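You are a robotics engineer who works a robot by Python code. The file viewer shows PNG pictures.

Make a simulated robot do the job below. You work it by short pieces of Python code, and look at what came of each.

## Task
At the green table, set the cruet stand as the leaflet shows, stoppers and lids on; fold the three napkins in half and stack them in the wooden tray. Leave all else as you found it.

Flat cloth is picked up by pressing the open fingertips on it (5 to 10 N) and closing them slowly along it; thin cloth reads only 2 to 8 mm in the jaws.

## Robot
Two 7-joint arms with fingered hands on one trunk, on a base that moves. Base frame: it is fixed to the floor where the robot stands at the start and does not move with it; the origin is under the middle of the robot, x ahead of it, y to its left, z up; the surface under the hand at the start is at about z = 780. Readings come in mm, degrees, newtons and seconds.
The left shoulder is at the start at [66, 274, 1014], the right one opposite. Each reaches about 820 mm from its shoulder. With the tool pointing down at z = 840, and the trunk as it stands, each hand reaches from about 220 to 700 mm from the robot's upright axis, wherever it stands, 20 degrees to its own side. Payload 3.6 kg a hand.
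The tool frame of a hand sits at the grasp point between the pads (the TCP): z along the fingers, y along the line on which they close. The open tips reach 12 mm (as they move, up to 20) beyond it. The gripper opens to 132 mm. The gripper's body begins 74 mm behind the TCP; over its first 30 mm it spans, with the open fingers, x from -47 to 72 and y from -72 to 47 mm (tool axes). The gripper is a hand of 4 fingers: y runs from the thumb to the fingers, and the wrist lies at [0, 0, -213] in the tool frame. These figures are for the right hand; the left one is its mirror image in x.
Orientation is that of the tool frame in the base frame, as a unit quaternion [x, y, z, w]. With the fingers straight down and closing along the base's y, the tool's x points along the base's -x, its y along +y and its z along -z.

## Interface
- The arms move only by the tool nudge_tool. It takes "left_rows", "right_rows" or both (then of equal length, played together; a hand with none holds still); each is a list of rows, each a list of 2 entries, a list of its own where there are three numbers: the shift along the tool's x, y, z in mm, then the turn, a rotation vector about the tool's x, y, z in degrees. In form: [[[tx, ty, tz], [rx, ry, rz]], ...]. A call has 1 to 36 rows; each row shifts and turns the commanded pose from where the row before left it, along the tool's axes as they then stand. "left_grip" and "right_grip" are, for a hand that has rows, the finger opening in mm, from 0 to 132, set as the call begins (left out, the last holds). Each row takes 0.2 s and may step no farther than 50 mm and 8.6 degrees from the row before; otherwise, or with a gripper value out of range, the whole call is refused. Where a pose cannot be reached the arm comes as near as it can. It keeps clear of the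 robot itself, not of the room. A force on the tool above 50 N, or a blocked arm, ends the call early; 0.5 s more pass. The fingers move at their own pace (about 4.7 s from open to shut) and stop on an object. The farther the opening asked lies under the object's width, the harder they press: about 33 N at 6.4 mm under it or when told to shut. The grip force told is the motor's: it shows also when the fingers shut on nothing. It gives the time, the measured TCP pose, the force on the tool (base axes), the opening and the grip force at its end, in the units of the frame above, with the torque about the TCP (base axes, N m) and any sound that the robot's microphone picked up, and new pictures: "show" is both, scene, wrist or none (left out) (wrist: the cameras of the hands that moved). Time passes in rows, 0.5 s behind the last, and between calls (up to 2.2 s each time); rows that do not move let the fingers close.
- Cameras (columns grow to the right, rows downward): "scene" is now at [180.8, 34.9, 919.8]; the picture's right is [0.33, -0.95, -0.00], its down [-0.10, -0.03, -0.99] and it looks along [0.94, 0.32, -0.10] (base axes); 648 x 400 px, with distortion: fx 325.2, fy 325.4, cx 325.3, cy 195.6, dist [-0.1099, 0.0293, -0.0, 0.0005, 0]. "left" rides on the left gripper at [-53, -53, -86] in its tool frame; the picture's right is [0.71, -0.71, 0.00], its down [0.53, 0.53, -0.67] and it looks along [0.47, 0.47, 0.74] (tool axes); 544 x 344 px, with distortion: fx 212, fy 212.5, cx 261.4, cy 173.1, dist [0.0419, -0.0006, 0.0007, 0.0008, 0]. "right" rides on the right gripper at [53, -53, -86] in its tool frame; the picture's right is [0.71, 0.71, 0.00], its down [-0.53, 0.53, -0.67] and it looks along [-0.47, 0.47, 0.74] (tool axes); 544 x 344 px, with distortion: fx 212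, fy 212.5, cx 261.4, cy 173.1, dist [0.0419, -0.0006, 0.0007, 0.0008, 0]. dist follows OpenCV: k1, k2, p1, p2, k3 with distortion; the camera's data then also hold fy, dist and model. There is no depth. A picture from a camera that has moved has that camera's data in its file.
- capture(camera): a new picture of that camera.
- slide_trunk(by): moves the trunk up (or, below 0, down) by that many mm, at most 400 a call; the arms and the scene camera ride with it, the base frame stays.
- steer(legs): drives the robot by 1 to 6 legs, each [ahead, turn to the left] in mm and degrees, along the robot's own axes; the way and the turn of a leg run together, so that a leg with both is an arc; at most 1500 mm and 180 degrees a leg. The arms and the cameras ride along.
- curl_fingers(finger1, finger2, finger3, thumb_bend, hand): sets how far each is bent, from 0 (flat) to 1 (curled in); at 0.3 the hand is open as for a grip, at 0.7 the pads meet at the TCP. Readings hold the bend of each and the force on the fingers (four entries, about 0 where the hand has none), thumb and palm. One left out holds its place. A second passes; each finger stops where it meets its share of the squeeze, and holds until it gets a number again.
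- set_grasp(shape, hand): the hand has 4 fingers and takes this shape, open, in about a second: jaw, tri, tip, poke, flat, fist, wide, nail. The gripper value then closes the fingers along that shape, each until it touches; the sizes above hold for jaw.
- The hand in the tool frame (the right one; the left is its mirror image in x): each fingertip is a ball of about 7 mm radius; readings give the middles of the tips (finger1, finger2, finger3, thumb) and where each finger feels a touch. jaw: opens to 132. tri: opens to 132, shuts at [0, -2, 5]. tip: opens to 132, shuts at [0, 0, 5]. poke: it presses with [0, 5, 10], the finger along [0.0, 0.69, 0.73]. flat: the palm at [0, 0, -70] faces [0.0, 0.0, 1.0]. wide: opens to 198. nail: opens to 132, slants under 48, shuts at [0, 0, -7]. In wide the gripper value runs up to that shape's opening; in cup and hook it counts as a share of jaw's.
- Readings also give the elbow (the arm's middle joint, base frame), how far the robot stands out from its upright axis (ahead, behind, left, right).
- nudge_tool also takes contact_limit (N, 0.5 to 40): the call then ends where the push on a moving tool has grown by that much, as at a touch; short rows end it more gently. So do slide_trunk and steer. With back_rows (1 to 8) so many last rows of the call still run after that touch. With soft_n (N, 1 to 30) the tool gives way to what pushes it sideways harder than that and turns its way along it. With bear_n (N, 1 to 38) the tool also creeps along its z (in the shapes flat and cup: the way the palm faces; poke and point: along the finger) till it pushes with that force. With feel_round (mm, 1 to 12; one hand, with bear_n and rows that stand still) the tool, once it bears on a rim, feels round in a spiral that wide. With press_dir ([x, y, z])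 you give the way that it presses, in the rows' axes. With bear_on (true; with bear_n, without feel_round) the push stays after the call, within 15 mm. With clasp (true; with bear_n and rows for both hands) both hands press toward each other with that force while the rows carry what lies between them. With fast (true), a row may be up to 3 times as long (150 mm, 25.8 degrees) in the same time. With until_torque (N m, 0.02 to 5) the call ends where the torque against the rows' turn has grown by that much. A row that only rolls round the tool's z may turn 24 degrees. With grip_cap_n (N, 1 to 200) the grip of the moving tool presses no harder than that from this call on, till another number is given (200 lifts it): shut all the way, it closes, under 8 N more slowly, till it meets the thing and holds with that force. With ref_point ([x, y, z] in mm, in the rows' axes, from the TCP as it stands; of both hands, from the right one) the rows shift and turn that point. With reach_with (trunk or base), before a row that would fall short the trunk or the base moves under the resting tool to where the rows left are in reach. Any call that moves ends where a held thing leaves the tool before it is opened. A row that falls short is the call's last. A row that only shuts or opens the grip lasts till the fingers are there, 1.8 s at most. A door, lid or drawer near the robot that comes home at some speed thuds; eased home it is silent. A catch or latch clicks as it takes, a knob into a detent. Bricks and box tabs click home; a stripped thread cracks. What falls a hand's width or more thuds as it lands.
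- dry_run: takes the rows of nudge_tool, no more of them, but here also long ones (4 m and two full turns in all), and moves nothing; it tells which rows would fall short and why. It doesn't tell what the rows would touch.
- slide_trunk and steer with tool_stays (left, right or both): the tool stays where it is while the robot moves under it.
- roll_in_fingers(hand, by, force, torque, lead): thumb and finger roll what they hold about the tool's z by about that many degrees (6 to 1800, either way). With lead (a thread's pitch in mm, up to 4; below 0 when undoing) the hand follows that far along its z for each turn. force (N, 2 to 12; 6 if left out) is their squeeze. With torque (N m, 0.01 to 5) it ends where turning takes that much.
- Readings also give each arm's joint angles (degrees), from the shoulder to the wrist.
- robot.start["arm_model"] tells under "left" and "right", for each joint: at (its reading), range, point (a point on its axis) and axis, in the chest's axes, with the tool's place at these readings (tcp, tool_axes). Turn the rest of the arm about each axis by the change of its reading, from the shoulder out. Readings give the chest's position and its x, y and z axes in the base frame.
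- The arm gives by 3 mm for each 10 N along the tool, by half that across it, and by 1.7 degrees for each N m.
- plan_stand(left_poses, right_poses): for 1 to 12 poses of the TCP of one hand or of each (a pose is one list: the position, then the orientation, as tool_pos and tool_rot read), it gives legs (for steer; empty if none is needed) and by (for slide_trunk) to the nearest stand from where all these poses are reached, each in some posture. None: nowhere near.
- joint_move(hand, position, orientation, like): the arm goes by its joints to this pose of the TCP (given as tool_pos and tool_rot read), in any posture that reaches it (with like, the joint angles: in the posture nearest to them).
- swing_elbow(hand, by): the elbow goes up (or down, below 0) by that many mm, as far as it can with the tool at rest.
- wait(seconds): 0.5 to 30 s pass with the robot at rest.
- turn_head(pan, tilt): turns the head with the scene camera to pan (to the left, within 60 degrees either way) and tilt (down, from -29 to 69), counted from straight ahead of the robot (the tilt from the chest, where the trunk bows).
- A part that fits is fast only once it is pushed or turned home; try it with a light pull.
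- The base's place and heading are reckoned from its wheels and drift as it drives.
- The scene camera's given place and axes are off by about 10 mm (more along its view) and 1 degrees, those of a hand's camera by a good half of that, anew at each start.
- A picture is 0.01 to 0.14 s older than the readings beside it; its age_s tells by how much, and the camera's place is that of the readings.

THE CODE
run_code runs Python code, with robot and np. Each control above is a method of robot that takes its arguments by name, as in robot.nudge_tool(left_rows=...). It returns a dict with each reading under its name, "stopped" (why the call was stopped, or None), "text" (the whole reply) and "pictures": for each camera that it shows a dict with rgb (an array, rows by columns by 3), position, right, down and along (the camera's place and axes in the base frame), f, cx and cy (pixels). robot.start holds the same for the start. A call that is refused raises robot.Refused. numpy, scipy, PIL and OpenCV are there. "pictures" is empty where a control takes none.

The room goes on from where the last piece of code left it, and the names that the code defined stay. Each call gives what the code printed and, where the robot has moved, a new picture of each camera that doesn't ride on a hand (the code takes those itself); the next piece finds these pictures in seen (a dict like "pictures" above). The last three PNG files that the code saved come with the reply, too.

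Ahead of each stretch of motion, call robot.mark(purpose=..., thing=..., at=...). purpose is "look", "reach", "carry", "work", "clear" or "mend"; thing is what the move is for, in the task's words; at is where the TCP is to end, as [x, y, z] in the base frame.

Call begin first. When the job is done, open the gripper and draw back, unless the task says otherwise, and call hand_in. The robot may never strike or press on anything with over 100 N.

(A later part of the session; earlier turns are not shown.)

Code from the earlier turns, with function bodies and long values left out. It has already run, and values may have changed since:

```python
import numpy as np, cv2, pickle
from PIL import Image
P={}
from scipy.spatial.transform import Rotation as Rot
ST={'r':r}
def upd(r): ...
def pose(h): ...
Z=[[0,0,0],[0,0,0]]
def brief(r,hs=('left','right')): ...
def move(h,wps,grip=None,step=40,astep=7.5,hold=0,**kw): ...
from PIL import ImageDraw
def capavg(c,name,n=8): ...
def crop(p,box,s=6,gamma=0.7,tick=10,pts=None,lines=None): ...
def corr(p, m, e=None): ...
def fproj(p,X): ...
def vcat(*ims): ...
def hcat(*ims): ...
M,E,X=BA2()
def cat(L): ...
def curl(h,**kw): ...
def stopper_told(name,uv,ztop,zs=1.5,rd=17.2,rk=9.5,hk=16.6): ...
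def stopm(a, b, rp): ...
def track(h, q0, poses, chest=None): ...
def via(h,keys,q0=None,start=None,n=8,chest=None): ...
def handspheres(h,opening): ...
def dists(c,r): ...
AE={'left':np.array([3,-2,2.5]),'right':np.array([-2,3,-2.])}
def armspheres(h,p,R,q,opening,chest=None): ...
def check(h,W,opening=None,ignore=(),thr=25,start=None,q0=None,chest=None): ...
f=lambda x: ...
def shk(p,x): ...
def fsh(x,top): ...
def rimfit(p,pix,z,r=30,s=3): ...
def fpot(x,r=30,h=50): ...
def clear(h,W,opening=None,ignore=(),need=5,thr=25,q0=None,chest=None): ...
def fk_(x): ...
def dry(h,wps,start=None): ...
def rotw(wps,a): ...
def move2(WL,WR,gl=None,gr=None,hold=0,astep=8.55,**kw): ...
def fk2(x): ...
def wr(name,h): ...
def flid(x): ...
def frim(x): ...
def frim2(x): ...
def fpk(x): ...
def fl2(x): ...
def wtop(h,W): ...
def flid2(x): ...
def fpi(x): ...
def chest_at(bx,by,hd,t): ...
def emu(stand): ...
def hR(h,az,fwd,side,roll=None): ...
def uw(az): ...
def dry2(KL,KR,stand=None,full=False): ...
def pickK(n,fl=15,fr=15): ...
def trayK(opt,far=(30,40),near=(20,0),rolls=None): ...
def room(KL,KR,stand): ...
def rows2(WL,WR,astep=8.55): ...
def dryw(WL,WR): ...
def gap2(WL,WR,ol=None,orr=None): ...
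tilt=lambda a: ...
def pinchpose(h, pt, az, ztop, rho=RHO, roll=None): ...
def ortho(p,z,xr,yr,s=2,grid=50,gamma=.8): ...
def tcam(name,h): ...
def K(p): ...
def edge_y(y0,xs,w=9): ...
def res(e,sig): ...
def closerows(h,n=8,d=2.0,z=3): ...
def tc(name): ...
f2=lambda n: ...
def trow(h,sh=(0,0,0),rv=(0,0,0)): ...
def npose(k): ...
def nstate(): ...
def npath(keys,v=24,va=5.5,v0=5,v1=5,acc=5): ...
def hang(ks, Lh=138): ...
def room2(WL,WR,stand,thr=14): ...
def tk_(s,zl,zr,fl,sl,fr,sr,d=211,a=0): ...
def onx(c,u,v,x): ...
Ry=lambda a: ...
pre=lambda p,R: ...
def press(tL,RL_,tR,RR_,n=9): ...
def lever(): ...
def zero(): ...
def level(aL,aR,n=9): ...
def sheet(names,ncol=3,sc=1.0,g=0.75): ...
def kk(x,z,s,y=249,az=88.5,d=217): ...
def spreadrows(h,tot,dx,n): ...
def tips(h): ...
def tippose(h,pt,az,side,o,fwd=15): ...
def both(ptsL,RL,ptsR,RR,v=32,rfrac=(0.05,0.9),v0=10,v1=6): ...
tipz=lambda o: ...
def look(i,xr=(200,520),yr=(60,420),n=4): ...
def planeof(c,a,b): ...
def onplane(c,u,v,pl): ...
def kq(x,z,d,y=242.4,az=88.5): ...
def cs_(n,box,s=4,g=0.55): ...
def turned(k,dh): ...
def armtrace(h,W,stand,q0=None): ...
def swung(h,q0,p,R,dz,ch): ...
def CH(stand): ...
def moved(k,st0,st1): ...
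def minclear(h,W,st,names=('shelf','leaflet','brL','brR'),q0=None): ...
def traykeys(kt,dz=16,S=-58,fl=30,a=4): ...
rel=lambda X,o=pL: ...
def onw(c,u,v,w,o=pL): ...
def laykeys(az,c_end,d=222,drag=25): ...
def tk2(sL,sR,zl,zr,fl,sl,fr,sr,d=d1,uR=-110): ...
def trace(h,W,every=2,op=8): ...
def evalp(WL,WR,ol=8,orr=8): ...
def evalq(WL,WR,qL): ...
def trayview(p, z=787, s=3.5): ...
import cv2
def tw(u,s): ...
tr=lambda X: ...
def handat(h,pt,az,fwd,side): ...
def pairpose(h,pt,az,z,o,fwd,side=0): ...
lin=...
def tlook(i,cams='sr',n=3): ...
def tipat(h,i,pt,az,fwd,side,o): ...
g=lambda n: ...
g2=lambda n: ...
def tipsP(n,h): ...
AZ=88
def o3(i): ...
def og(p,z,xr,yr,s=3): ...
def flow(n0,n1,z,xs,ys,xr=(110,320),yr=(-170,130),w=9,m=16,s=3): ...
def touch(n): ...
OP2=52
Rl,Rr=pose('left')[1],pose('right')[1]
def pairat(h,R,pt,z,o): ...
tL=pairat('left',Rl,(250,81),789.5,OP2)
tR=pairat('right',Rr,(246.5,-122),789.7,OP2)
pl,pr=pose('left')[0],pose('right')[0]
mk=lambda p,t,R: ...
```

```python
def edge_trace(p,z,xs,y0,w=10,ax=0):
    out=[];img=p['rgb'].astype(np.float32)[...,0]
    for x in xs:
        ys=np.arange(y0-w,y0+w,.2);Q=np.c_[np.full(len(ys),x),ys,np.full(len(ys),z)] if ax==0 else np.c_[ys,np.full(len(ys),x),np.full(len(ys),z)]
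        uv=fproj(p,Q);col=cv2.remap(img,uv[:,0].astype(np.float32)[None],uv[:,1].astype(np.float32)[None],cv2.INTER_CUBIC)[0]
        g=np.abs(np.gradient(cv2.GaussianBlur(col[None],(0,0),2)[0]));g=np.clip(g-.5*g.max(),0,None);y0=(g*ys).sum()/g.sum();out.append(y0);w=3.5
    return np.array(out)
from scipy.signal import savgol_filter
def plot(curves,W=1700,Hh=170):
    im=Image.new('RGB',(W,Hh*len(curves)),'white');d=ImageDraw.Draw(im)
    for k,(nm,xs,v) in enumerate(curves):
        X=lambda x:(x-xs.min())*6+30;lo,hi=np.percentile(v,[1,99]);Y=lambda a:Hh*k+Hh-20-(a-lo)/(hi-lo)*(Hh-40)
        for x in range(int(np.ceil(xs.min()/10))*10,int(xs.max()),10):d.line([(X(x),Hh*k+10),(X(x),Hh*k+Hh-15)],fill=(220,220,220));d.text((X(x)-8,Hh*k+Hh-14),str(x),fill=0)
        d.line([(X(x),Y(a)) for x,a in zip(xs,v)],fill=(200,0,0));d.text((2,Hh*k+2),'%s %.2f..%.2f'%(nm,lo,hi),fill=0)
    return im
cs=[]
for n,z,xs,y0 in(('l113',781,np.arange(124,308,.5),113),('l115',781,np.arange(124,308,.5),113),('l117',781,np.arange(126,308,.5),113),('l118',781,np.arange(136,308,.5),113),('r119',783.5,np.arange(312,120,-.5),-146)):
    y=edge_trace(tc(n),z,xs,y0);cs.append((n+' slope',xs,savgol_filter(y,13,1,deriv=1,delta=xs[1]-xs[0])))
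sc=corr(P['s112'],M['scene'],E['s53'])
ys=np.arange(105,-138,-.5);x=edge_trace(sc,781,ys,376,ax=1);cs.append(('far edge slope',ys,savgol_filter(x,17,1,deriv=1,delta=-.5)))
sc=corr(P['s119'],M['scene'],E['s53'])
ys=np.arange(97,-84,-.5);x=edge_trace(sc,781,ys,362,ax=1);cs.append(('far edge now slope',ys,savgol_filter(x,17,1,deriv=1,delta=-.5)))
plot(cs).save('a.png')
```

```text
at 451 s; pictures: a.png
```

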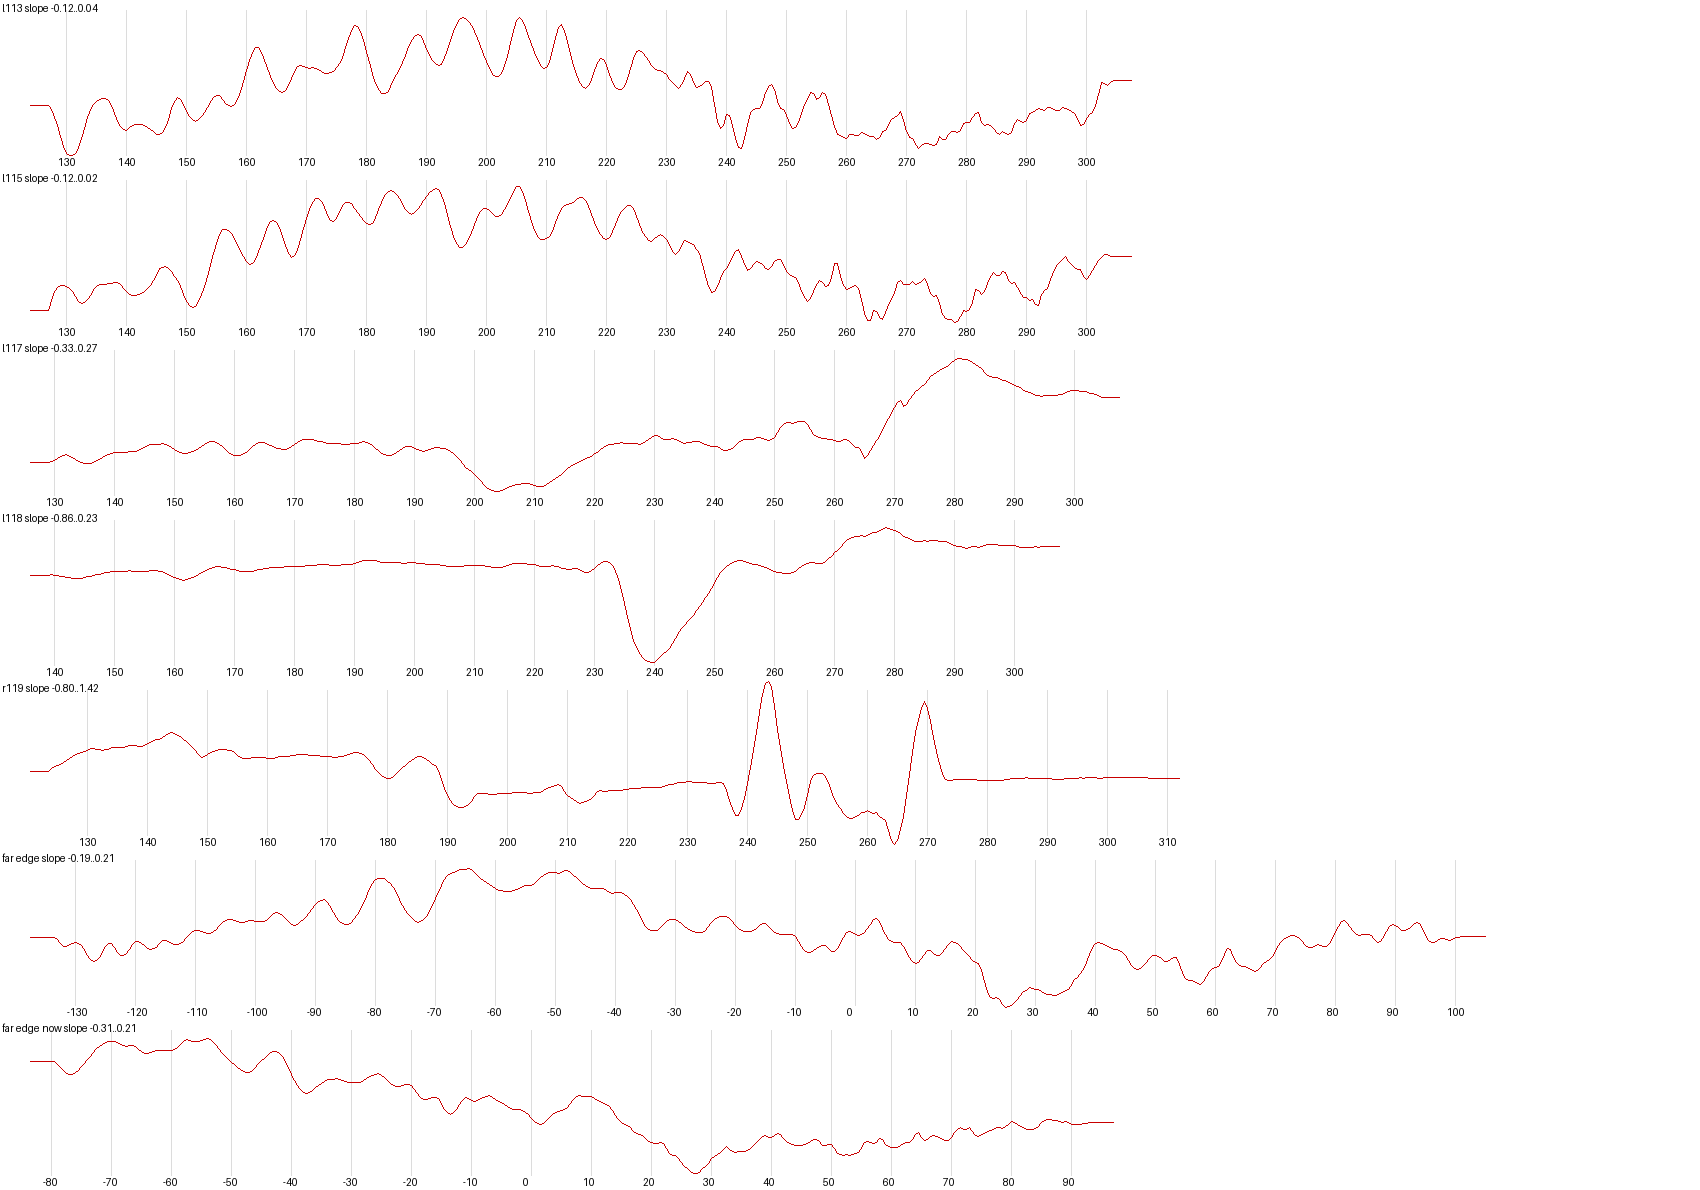

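```python
OL,OR_=36,79
Rl,Rr=pose('left')[1],pose('right')[1]
tL=pairat('left',Rl,(249.5,70),789.5,OL);tR=pairat('right',Rr,(246,-123),790.3,OR_);pl,pr=pose('left')[0],pose('right')[0]
print(tL,pl,tR,pr)
mk=lambda p,t,R,zs:[(p+(t-p)*[f,f,0]+[0,0,(t[2]-p[2])*f+z],R) for f,z in zs]
WL=mk(pl,tL,Rl,((.15,3),(.45,7),(.75,9),(1,9),(1,6),(1,3)));WR=mk(pr,tR,Rr,((.2,5),(.45,8),(.7,9),(.95,9),(1,6),(1,3)))
print(evalp(WL,WR,OL,OR_));assert dryw(WL,WR)
robot.mark(purpose='mend',thing='white napkin',at=[round(float(v)) for v in tL])
r=move2(WL,WR,gl=OL,gr=OR_);F0=zero()
r=upd(robot.nudge_tool(left_rows=[Z]*4,right_rows=[Z]*4,bear_n=5));brief(r);lever();print(r.get('left_touch'),r.get('right_touch'))
look(120,None,n=4);print(tips('left'),tips('right'));o3(120)
hcat(crop(P['l120'],(200,50,400,280),4,gamma=.8),crop(P['r120'],(200,50,400,280),4,gamma=.6)).save('s.png')
```

```text
[246.86  86.8  795.36] [248.  103.2 801.3] [251.47 -94.98 802.78] [ 251.8 -103.1  806.3]
({'l': ({'table': (6, 'finger', 5)}, 'err', 0.0, 'j4', 128, 'j6', 96, 96), 'r': ({'table': (7, 'finger', 5)}, 'err', 0.0, 'j4', 122, 'j6', 73, 74)}, (85, 'finger', 'finger', 5))
6 rows: every row is in reach
t 452.1 stopped None
left [246.4, 86.7, 797.8] [-0.364, 0.922, 0.121, 0.043] F [1.1, 0.5, 0.5] T [-0.1, 0.17, 0.04] open 37.8 g 0.1 ff [0.0, 0.0, 0.0, 0.0, 0.0, 0.0] q [75.5, 35.2, -84.5, 129.0, -100.3, 96.3, 75.7] elb [378.1, 287.9, 1043.9]
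right [251.6, -94.8, 805.6] [0.91, -0.394, -0.047, -0.119] F [-0.1, 0.1, -0.5] T [-0.02, -0.02, 0.02] open 78.9 g 0.0 ff [0.0, 0.0, 0.0, 0.0, 0.0, 0.1] q [71.3, 36.2, -76.6, 122.5, 73.0, -74.0, -136.5] elb [203.9, -433.8, 1028.0]
["left joints allow a turn about the tool's z of: [250.0, -100.0]", "right joints allow a turn about the tool's z of: [330.0, -40.0]"]
t 453.4 stopped None
left [246.3, 88.4, 792.8] [-0.364, 0.922, 0.122, 0.043] F [0.6, 0.2, 0.4] T [-0.05, 0.1, 0.03] open 31.5 g 0.0 ff [0.0, 0.0, 0.0, 0.0, 0.1, 0.0] q [74.9, 35.4, -85.0, 128.9, -101.2, 96.0, 75.5] elb [377.2, 289.9, 1041.1]
right [251.2, -93.4, 802.8] [0.91, -0.394, -0.045, -0.118] F [-0.5, -0.1, 5.5] T [-0.26, -0.06, -0.01] open 78.8 g 0.1 ff [1.2, 1.6, 0.0, 0.1, 0.1, 0.0] q [71.2, 35.7, -77.0, 122.2, 72.5, -74.1, -136.4] elb [204.9, -431.9, 1027.1]
["left joints allow a turn about the tool's z of: [250.0, -100.0]", "right joints allow a turn about the tool's z of: [330.0, -40.0]"]
load off the middle toward the far tip, mm (left,right): [75.1  9. ]
None [[47.6, 4.1, 12.6], [4.0, 46.9, 13.0], None, None]
[[258.1  95.1 798. ]
 [241.4  96.1 799. ]
 [240.6  79.5 794.8]
 [260.3  76.6 791.2]] [[ 278.9 -122.2  791.1]
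 [ 213.7 -120.2  790.5]
 [ 215.   -56.5  806.8]
 [ 280.4  -59.4  807.2]]
at 453 s; pictures: scene, h.png, o.png, s.png
```

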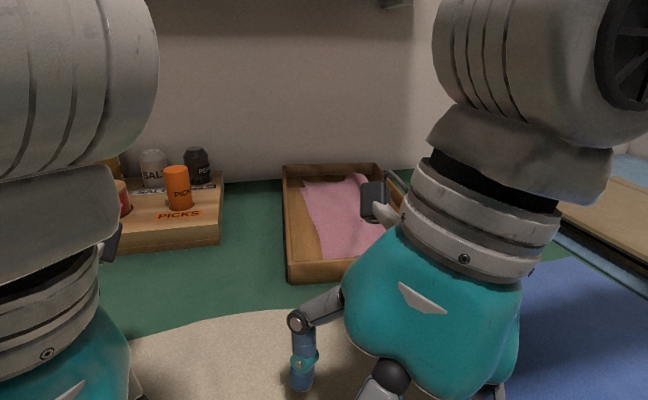

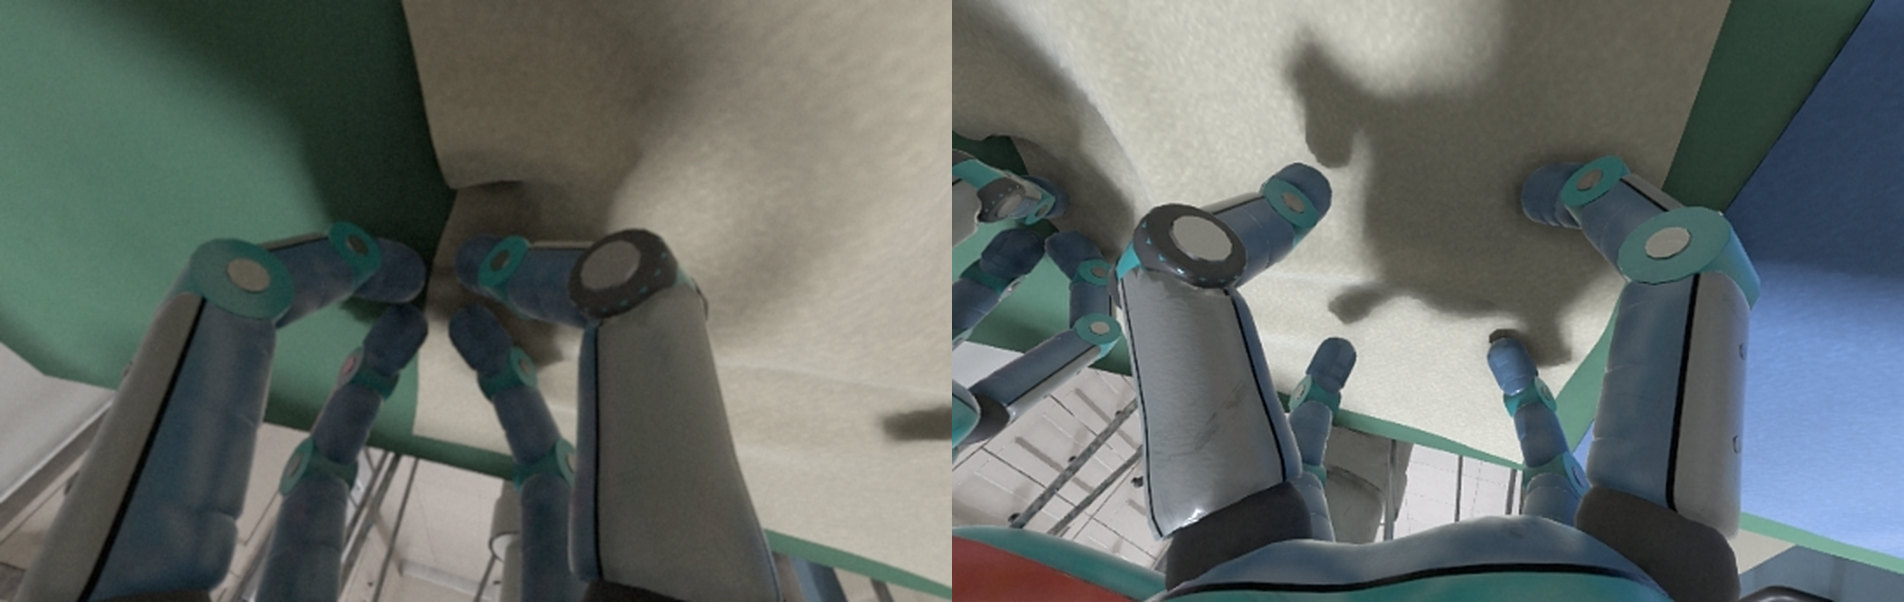

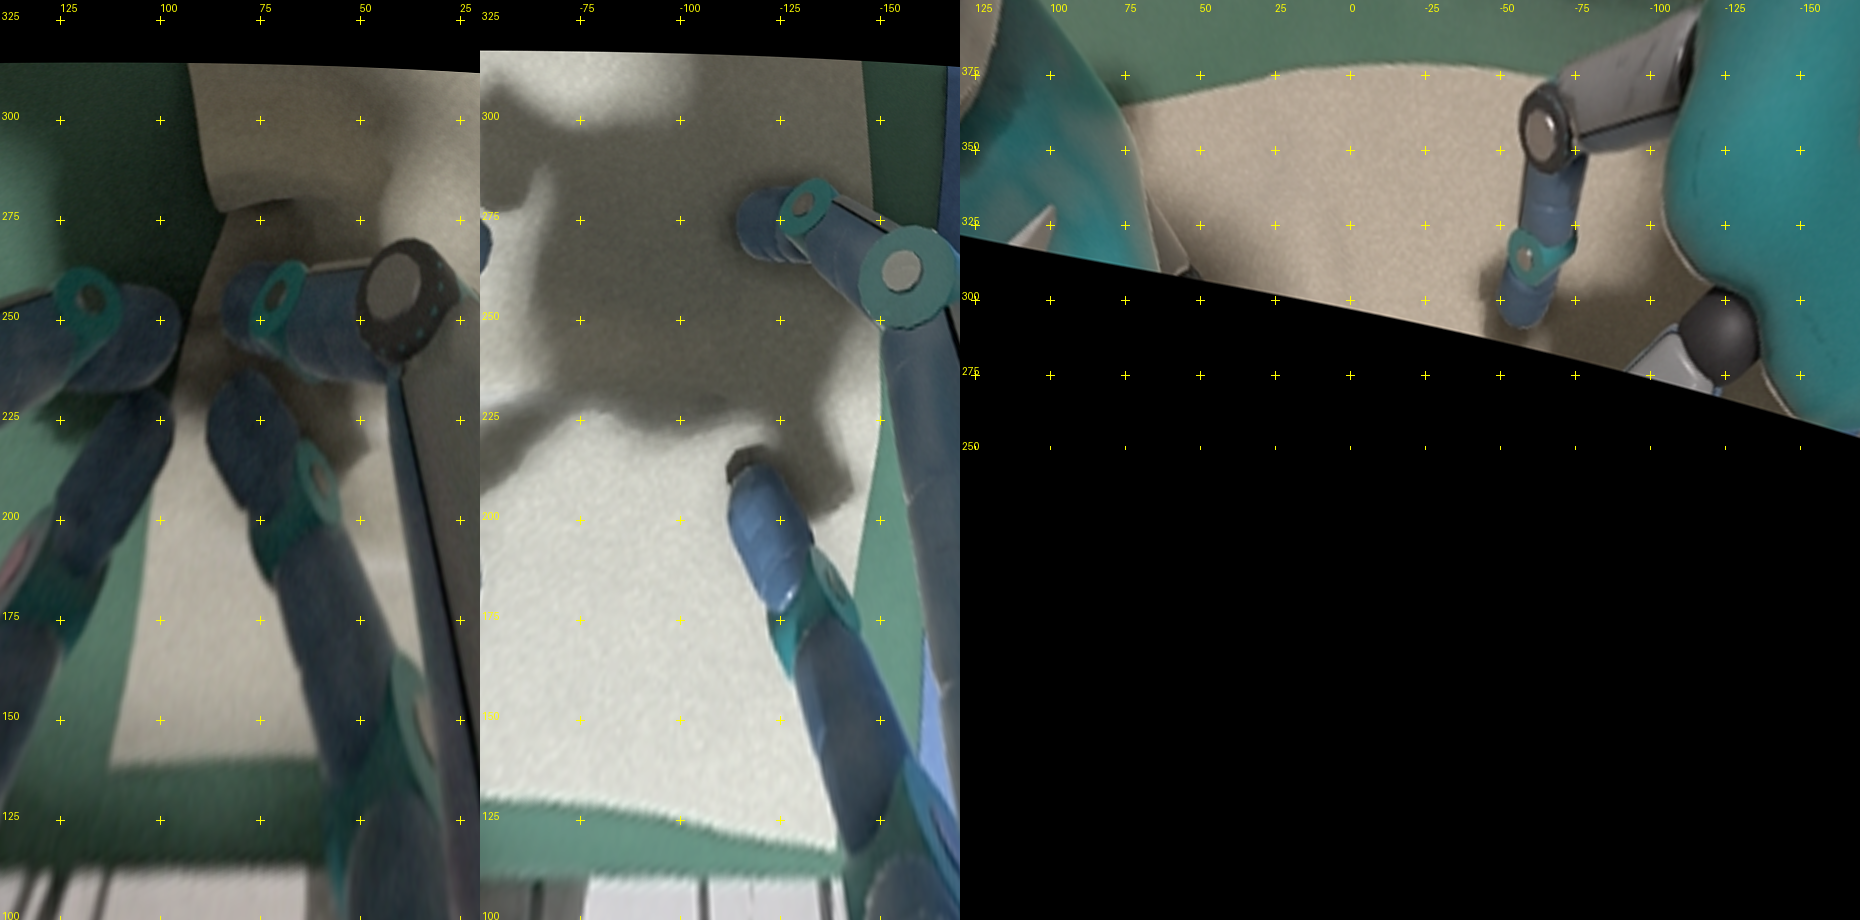

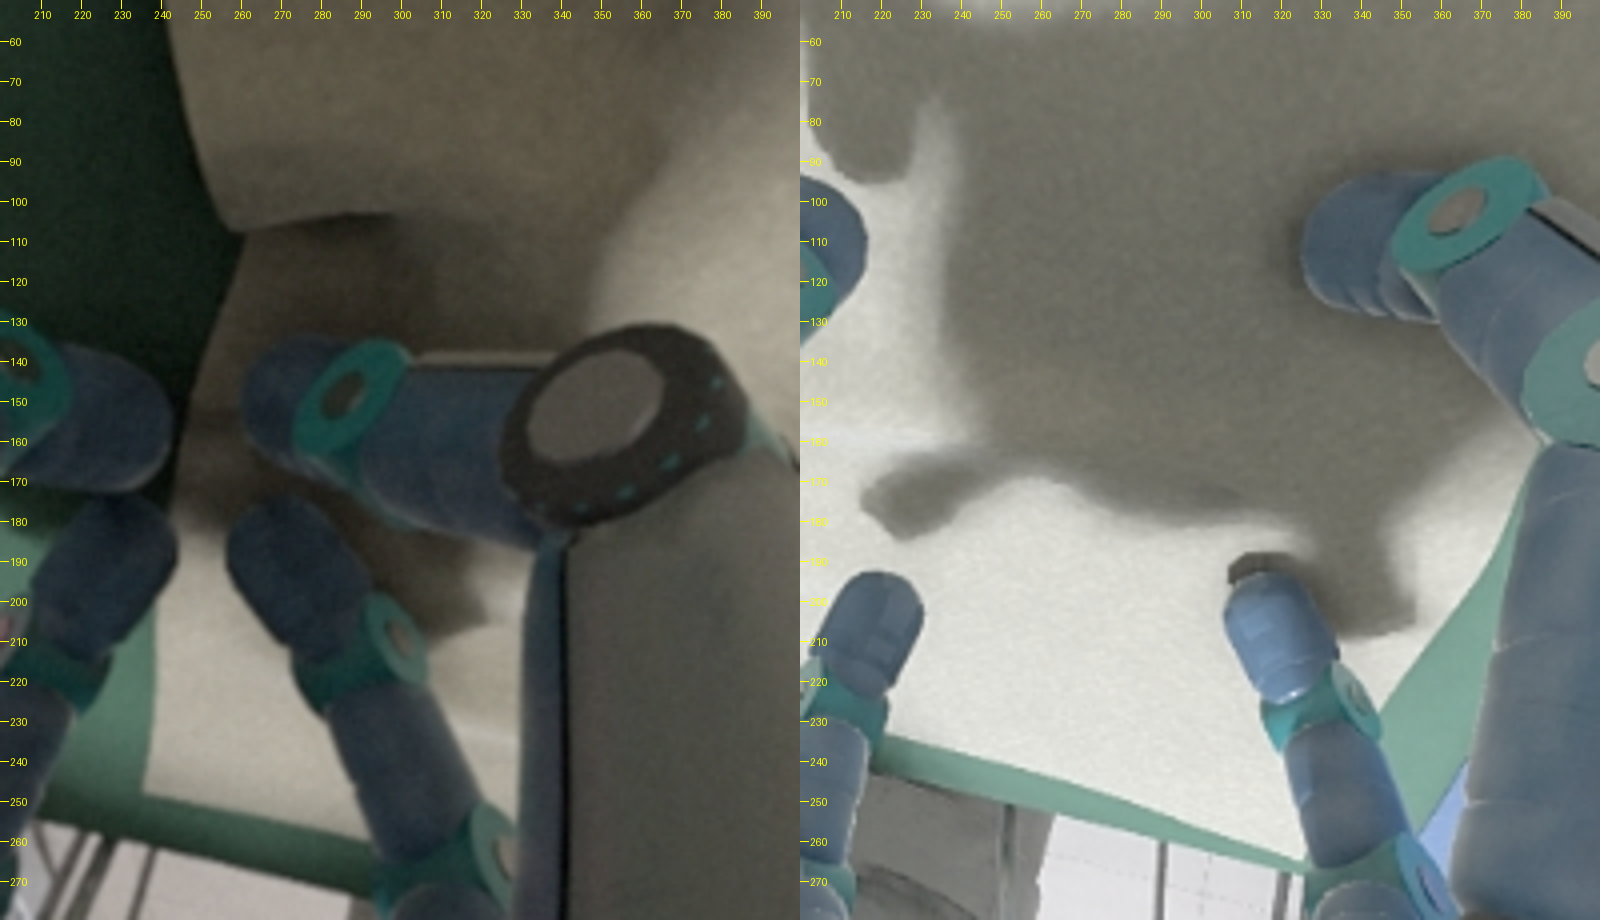

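```python
for n in('l116','l117','l118','l119','l120'):
    s=P[n]['state'];print(n,s['t'],s['left_opening'],s['left_gripper_force'],s['left_bend'],s['left_fingertips'],'| R',s['right_opening'],s['right_bend'],s['right_fingertips'])
print(ST['r']['text'])
```

```text
l116 445.3 57.8 0.0 [0.52, 0.52, 0.53, 0.53] [[-35.6, 0.1, 4.9], [0.3, 37.0, 5.0], [33.9, -0.4, 3.8], [0.0, -32.4, 4.3]] | R 58.9 [0.55, 0.55, 0.52, 0.52] [[32.3, 0.1, 4.1], [0.2, 32.2, 4.6], [-37.7, -0.3, 4.6], [0.4, -36.7, 4.6]]
l117 446.8 61.8 0.1 [0.52, 0.52, 0.51, 0.51] [[-36.9, -0.5, 5.4], [0.3, 37.0, 5.0], [38.2, 0.1, 5.2], [0.2, -37.0, 4.8]] | R 61.6 [0.51, 0.51, 0.52, 0.52] [[39.3, 0.4, 5.0], [0.0, 38.4, 5.2], [-37.7, -0.3, 4.6], [0.4, -36.7, 4.6]]
l118 448.4 29.2 0.1 [0.61, 0.61, 0.63, 0.61] [[-21.4, 0.5, 5.1], [-0.1, 21.1, 4.9], [19.7, 0.5, 3.7], [0.5, -18.4, 4.5]] | R 29.5 [0.62, 0.62, 0.61, 0.61] [[20.2, 0.8, 4.1], [0.8, 18.9, 5.8], [-20.6, 0.4, 4.5], [-0.9, -20.7, 4.6]]
l119 450.6 46.2 0.0 [0.6, 0.6, 0.6, 0.55] [[-23.8, -0.1, 3.6], [-0.2, 23.6, 4.3], [25.1, 0.8, 3.2], [1.0, -27.7, 4.7]] | R 52.0 [0.54, 0.54, 0.54, 0.54] [[34.2, -0.2, 6.7], [-0.5, 32.7, 5.9], [-31.8, -0.3, 4.5], [-0.1, -33.2, 4.9]]
l120 453.4 31.5 0.0 [0.7, 0.7, 0.69, 0.61] [[-11.6, 0.0, 0.3], [-0.2, 12.2, -0.3], [12.1, 0.3, -0.5], [0.2, -15.9, 2.1]] | R 78.8 [0.46, 0.46, 0.46, 0.46] [[46.4, -0.5, 4.5], [0.4, 45.8, 4.9], [-46.6, -0.3, 5.1], [0.2, -46.0, 4.7]]
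t: 453.4
left_tool_pos: [246.3, 88.4, 792.8]
left_tool_rot: [-0.364, 0.922, 0.122, 0.043]
left_wrist_force: [0.6, 0.2, 0.4]
left_mean force: [1.38, 0.02, 1.92]
left_torque: [-0.05, 0.1, 0.03]
left_opening: 31.5
left_gripper_force: 0.0
left_shape: jaw
left_bend: [0.7, 0.7, 0.69, 0.61]
left_finger forces: [0.0, 0.0, 0.0, 0.0, 0.1, 0.0]
left_fingertips: [[-11.6, 0.0, 0.3], [-0.2, 12.2, -0.3], [12.1, 0.3, -0.5], [0.2, -15.9, 2.1]]
left_joint angles: [74.9, 35.4, -85.0, 128.9, -101.2, 96.0, 75.5]
left_elbow: [377.2, 289.9, 1041.1]
right_tool_pos: [251.2, -93.4, 802.8]
right_tool_rot: [0.91, -0.394, -0.045, -0.118]
right_wrist_force: [-0.5, -0.1, 5.5]
right_mean force: [-0.51, -0.04, 3.58]
right_torque: [-0.26, -0.06, -0.01]
right_opening: 78.8
right_gripper_force: 0.1
right_shape: jaw
right_bend: [0.46, 0.46, 0.46, 0.46]
right_finger forces: [1.2, 1.6, 0.0, 0.1, 0.1, 0.0]
right_fingertips: [[46.4, -0.5, 4.5], [0.4, 45.8, 4.9], [-46.6, -0.3, 5.1], [0.2, -46.0, 4.7]]
right_touch: [[47.6, 4.1, 12.6], [4.0, 46.9, 13.0], -, -]
right_joint angles: [71.2, 35.7, -77.0, 122.2, 72.5, -74.1, -136.4]
right_elbow: [204.9, -431.9, 1027.1]
left joints allow a turn about the tool's z of: [250.0, -100.0]
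right joints allow a turn about the tool's z of: [330.0, -40.0]
trunk travel left (down, up): [-372.0, 303.0]
robot x, y, heading: [-37.2, 4.0, -12.9]
stands out: [410.0, 250.0, 430.0, 430.0]
chest position: [-28.7, 6.0, 1095.3]
chest axes: [[0.9731, -0.2246, -0.0512], [0.2249, 0.9744, 0.0], [0.0499, -0.0115, 0.9987]]
head pan, tilt: [-2.0, 23.9]
at 453 s; pictures: none, as the robot has not moved
```

```python
u,w=uw(AZ);OL=66
Rl=pose('left')[1];Rt=Rot.from_rotvec(np.radians(2.0)*u)*Rl
def thumbat(R,pt,o):return np.array(pt,float)-R.apply([0,-(o/2+7),5])-AE['left']
t1=thumbat(Rt,(267,70,794.5),OL);pl=pose('left')[0];print(t1,pl)
W=[(pl+[0,0,6],Rl),(pl+[0,0,9]+(t1-pl)*[.15,.15,0],Rl)]+lin((pl+[0,0,9]+(t1-pl)*[.15,.15,0],Rl),(t1,Rt),5)
r=move('left',W,grip=OL,astep=8.55,hold=1);print(r['left_fingertips'],r['left_bend'],tips('left'))
capavg('left','l121',4);capavg('right','r121',4)
hcat(crop(P['l121'],(200,30,400,280),4,gamma=.8),crop(P['r121'],(0,0,150,230),4,gamma=1.1),ortho(tc('l121'),781,(100,330),(20,140),4,grid=25)).save('s.png')
```

```text
[236.92  97.9  804.56] [246.3  88.4 792.8]
t 455.4 stopped None
left [237.4, 97.2, 804.8] [-0.362, 0.923, 0.128, 0.03] F [0.6, 0.1, 0.5] T [-0.05, 0.09, 0.02] open 65.8 g 0.0 ff [0.0, 0.0, 0.1, 0.0, 0.0, 0.0] q [75.2, 37.0, -83.5, 131.5, -98.3, 96.3, 76.0] elb [378.0, 296.9, 1046.3]
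["left joints allow a turn about the tool's z of: [250.0, -100.0]"]
[[-39.3, 0.4, 5.8], [0.0, 40.0, 5.0], [40.2, 0.4, 4.7], [-0.3, -40.0, 4.7]] [0.5, 0.5, 0.5, 0.5] [[269.1 123.9 808.6]
 [213.5 125.7 812.1]
 [210.7  71.1 797.9]
 [267.8  69.4 795.2]]
at 455 s; pictures: scene, s.png
```

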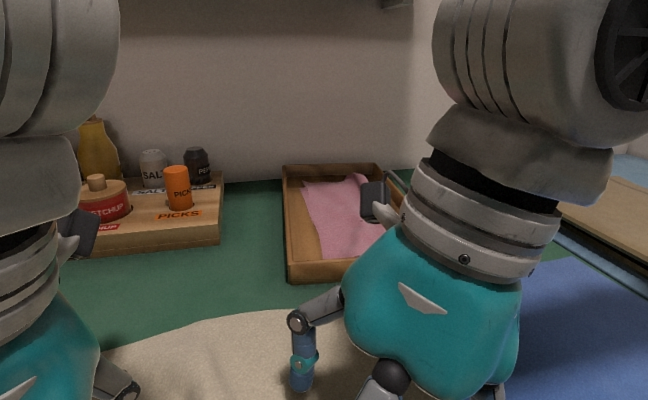

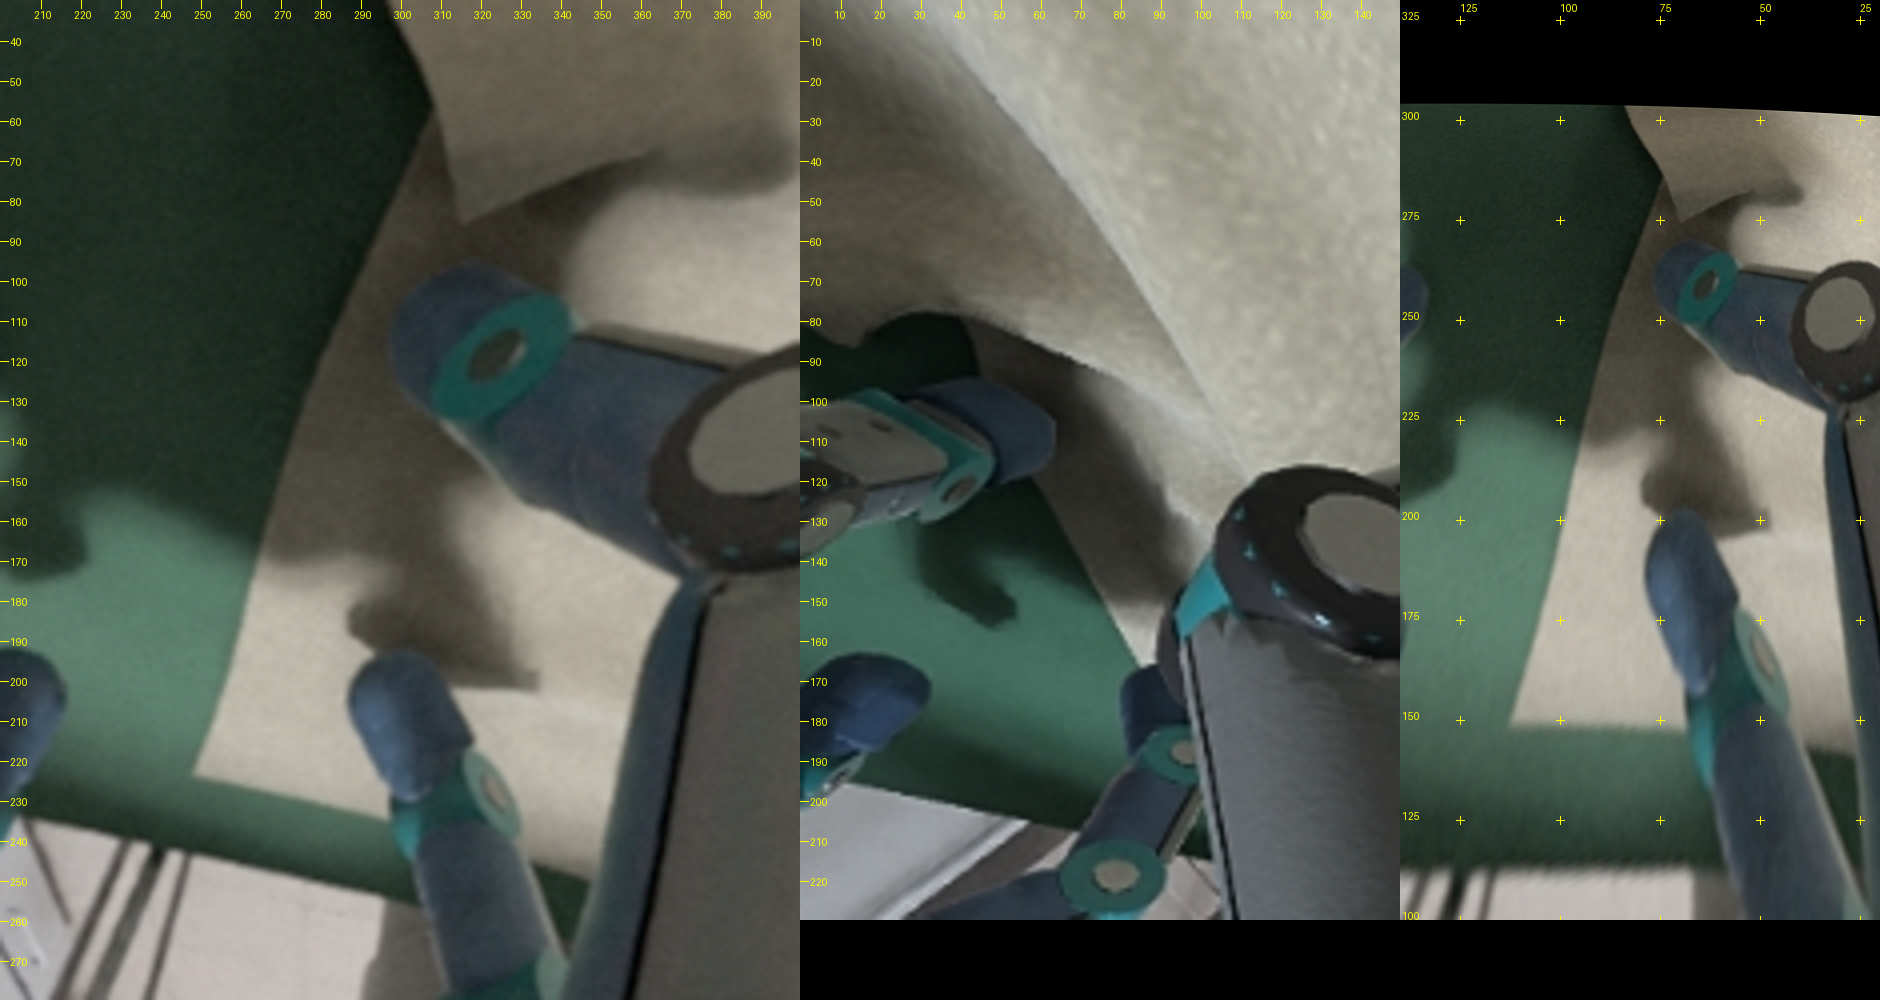

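```python
u,w=uw(AZ);OL=28
Rl0=Rot.from_rotvec(np.radians(-2.0)*u)*pose('left')[1];pl,Rt=pose('left')
t1=pairat('left',Rl0,(252.5,63),789.5,OL);print(t1,pl)
W=lin((pl,Rt),(t1+[0,0,8],Rl0),6)+[(t1+[0,0,4],Rl0),(t1+[0,0,2],Rl0)]
robot.mark(purpose='mend',thing='white napkin',at=[round(float(v)) for v in t1])
r=move('left',W,grip=OL,astep=8.55)
r=upd(robot.nudge_tool(left_rows=[Z]*4,bear_n=5));brief(r,['left']);lever();print(r.get('left_touch'),r['left_fingertips'],tips('left'))
def lk(i):
    capavg('left','l%d'%i,4);capavg('right','r%d'%i,4);capavg('scene','s%d'%i,3)
    hcat(crop(P['l%d'%i],(200,30,400,280),4,gamma=.8),crop(P['r%d'%i],(0,0,150,230),4,gamma=1.1),crop(P['r%d'%i],(230,30,400,280),3,gamma=.7)).save('s.png');o3(i)
lk(122)
```

```text
[249.72  77.06 794.64] [237.4  97.2 804.8]
t 457.2 stopped None
left [249.9, 77.4, 797.4] [-0.364, 0.922, 0.124, 0.043] F [0.5, 0.3, 0.5] T [-0.06, 0.09, 0.02] open 27.8 g 0.0 ff [0.0, 0.1, 0.0, 0.0, 0.1, 0.1] q [75.9, 33.7, -84.2, 126.8, -99.8, 96.6, 75.0] elb [378.0, 279.2, 1043.0]
["left joints allow a turn about the tool's z of: [250.0, -100.0]"]
t 458.2 stopped None
left [249.8, 77.7, 794.5] [-0.364, 0.923, 0.12, 0.044] F [1.2, -0.9, 3.8] T [-0.16, 0.13, 0.03] open 28.1 g 0.1 ff [0.1, 0.0, 0.0, 0.0, 0.4, 0.0] q [75.5, 33.8, -84.4, 127.0, -100.6, 96.3, 75.0] elb [377.9, 281.1, 1042.0]
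["left joints allow a turn about the tool's z of: [250.0, -100.0]"]
load off the middle toward the far tip, mm (left,right): [ 12.1 -12.8]
[None, None, None, [3.5, -22.0, 10.8]] [[-20.4, 0.0, 4.9], [0.0, 20.5, 5.1], [19.7, -0.1, 5.0], [-0.4, -20.8, 5.0]] [[268.   91.4 796.7]
 [239.1  92.5 796.9]
 [238.7  64.9 789.8]
 [267.5  63.5 789.3]]
at 458 s; pictures: scene, s.png, o.png
```

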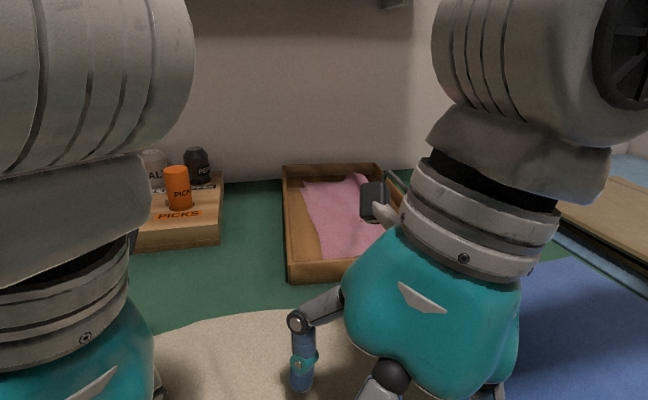

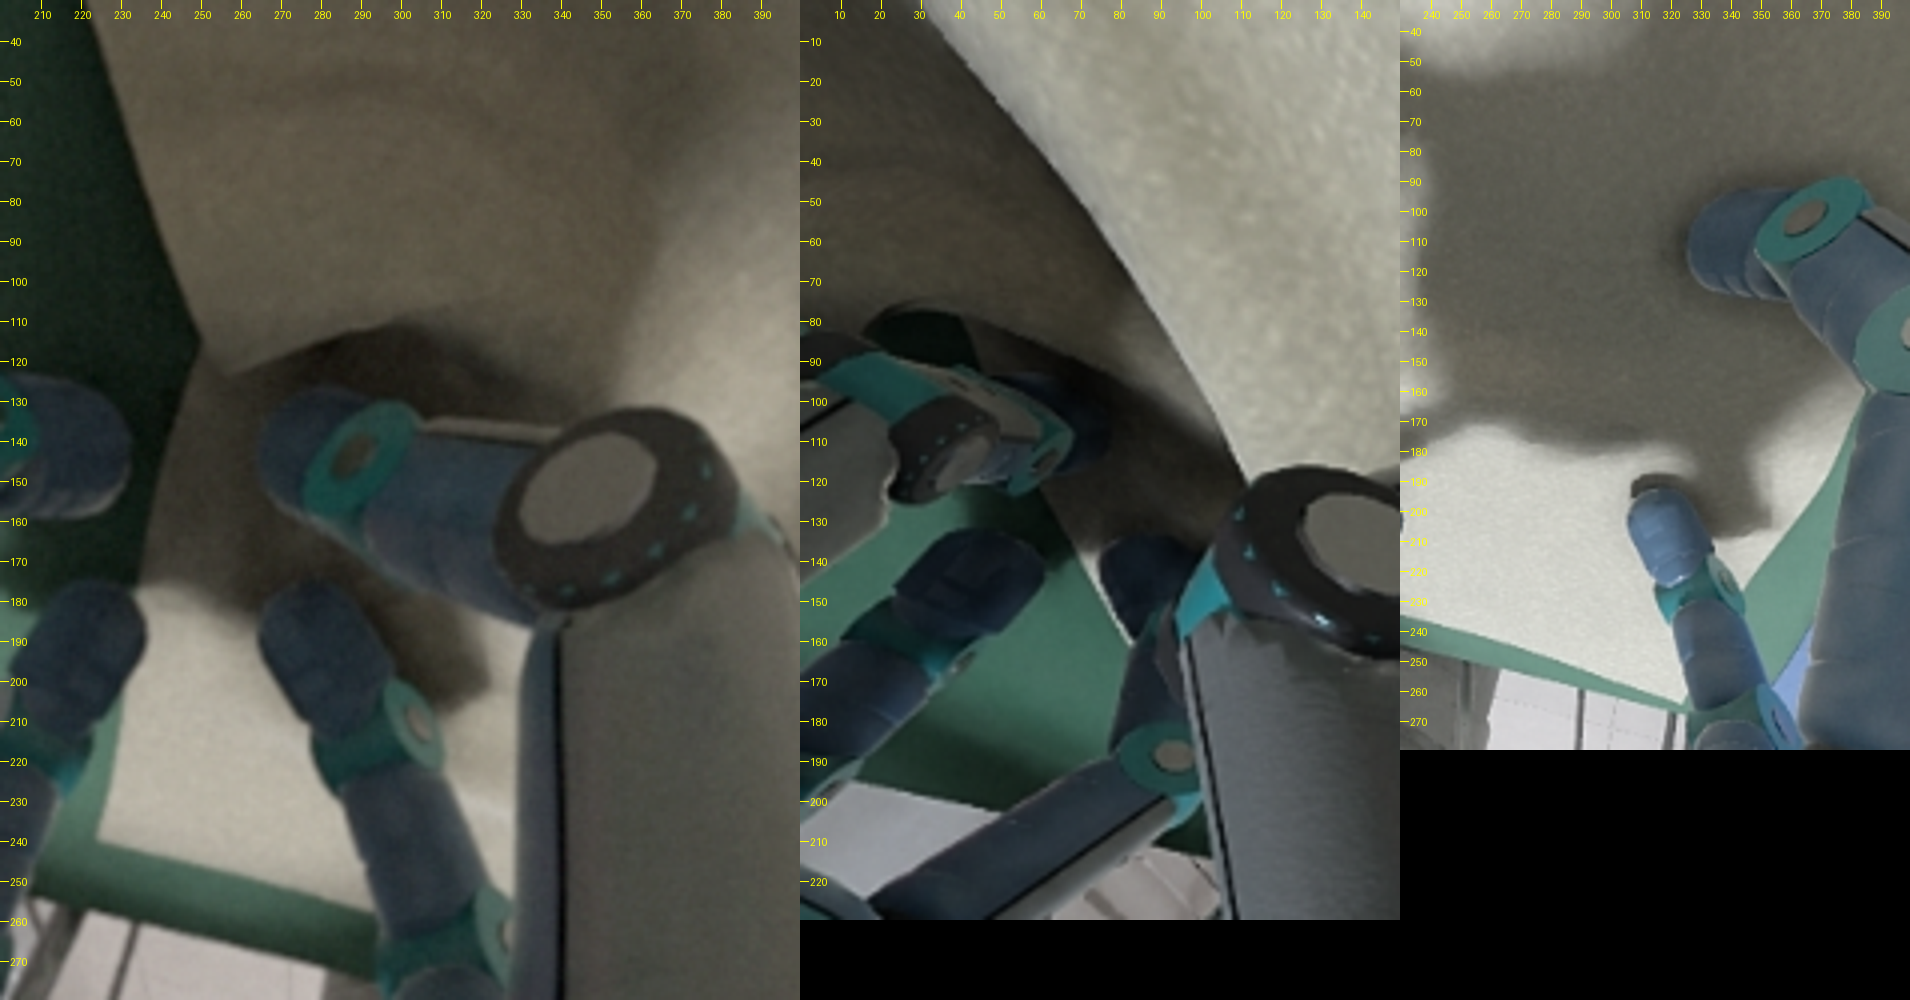

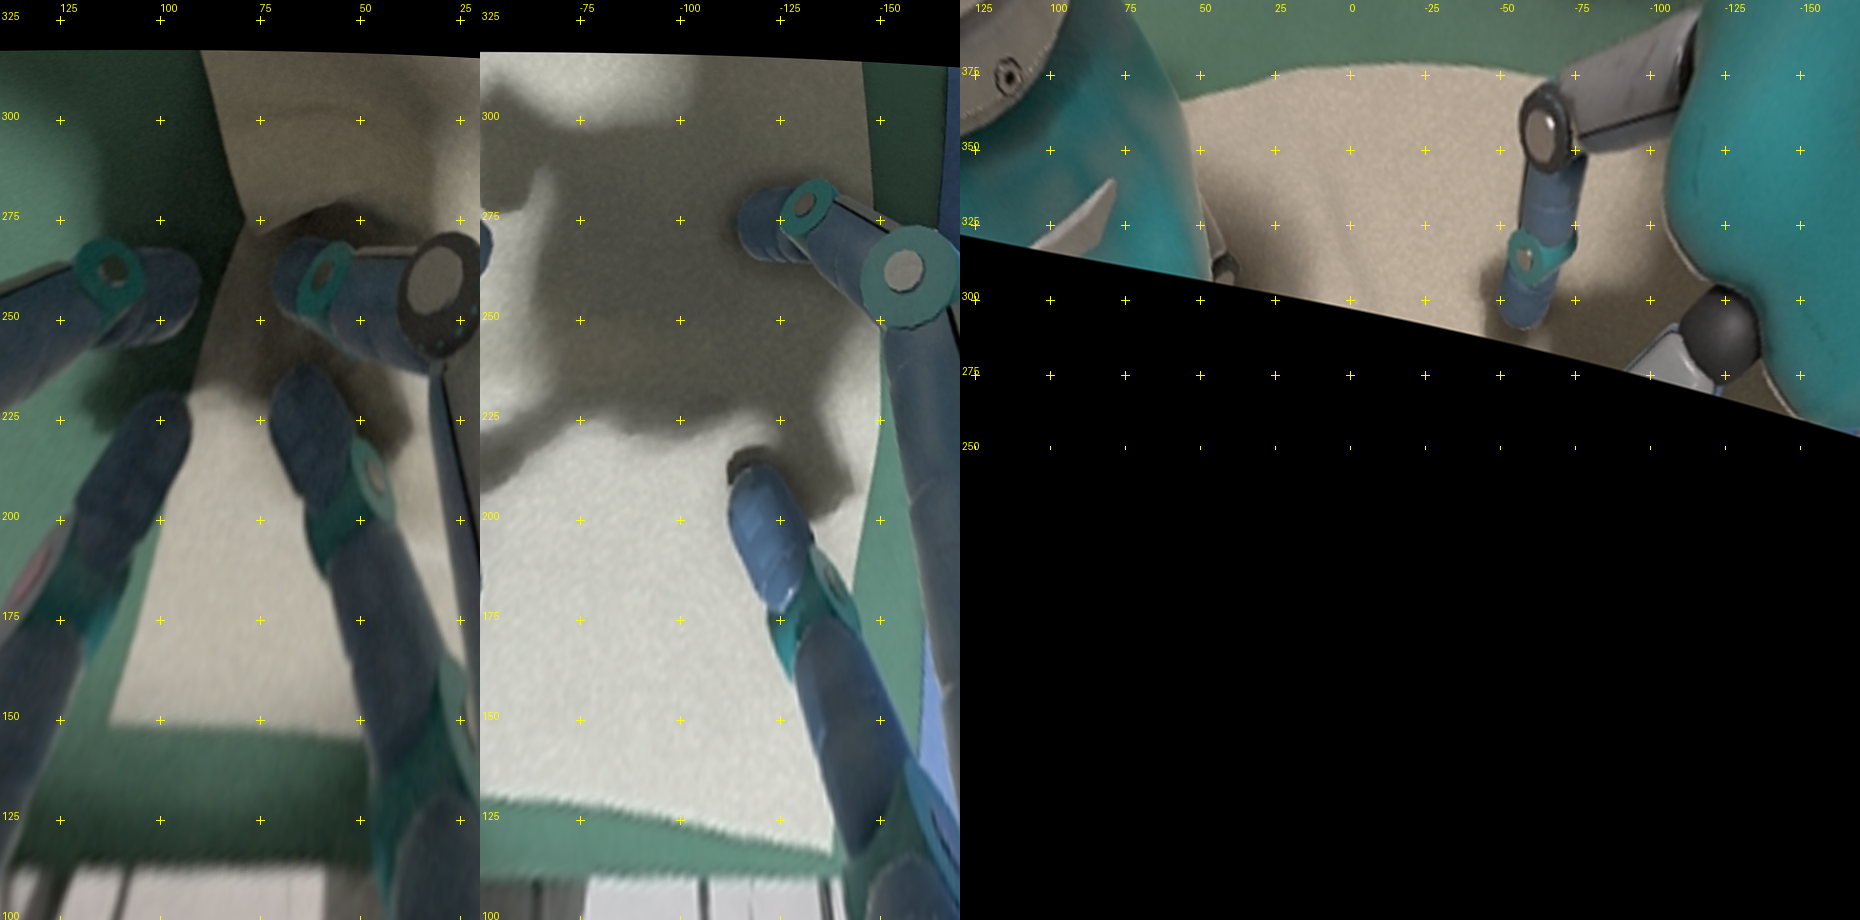

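```python
u,w=uw(AZ)
r=upd(robot.nudge_tool(left_rows=[trow('left',rv=u*-1.3)]+[Z]*3,bear_n=6));brief(r,['left']);print(r.get('left_touch'))
R=pose('left')[1];c=-np.array(closerows('left',1,1.0,0)[0][0]);rows=[]
for i in range(11):
    v=(c*2.0+R.inv().apply([2.0,0,0]) if i<9 else 0)+R.inv().apply([-0.5,2.1,0])
    rows.append([[round(float(x),3) for x in v],[0,0,0]])
r=upd(robot.nudge_tool(left_rows=rows+[Z],left_grip=79,bear_n=6));brief(r,['left']);lever();print(r.get('left_touch'),r['left_fingertips'],tips('left'))
lk(123)
```

```text
t 459.2 stopped None
left [249.4, 77.7, 794.6] [-0.365, 0.922, 0.115, 0.053] F [0.7, -0.9, 5.9] T [-0.15, 0.11, 0.04] open 27.4 g 0.0 ff [0.0, 0.0, 0.2, 0.0, 0.9, 0.1] q [75.7, 33.5, -84.8, 127.6, -101.5, 96.6, 76.2] elb [378.0, 278.1, 1042.1]
["left joints allow a turn about the tool's z of: [250.0, -100.0]"]
[None, None, None, [3.9, -22.5, 12.7]]
t 462.1 stopped None
left [263.3, 116.1, 800.0] [-0.368, 0.922, 0.113, 0.05] F [2.8, -3.1, 6.6] T [-0.34, 0.31, 0.21] open 80.0 g 0.1 ff [0.1, 0.0, 1.5, 0.0, 0.1, 0.0] q [74.6, 42.5, -84.6, 132.6, -102.3, 95.4, 72.5] elb [375.2, 326.1, 1054.1]
["left joints allow a turn about the tool's z of: [250.0, -100.0]"]
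load off the middle toward the far tip, mm (left,right): [-25.8  -4.3]
[None, None, [49.5, -3.6, 12.5], None] [[-46.0, -0.3, 5.0], [-0.6, 46.3, 5.1], [48.8, 0.3, 4.9], [0.1, -46.5, 5.2]] [[300.2 146.8 806.7]
 [235.2 149.3 806.6]
 [231.1  84.  790.2]
 [298.6  83.6 790.5]]
at 462 s; pictures: scene, s.png, o.png
```

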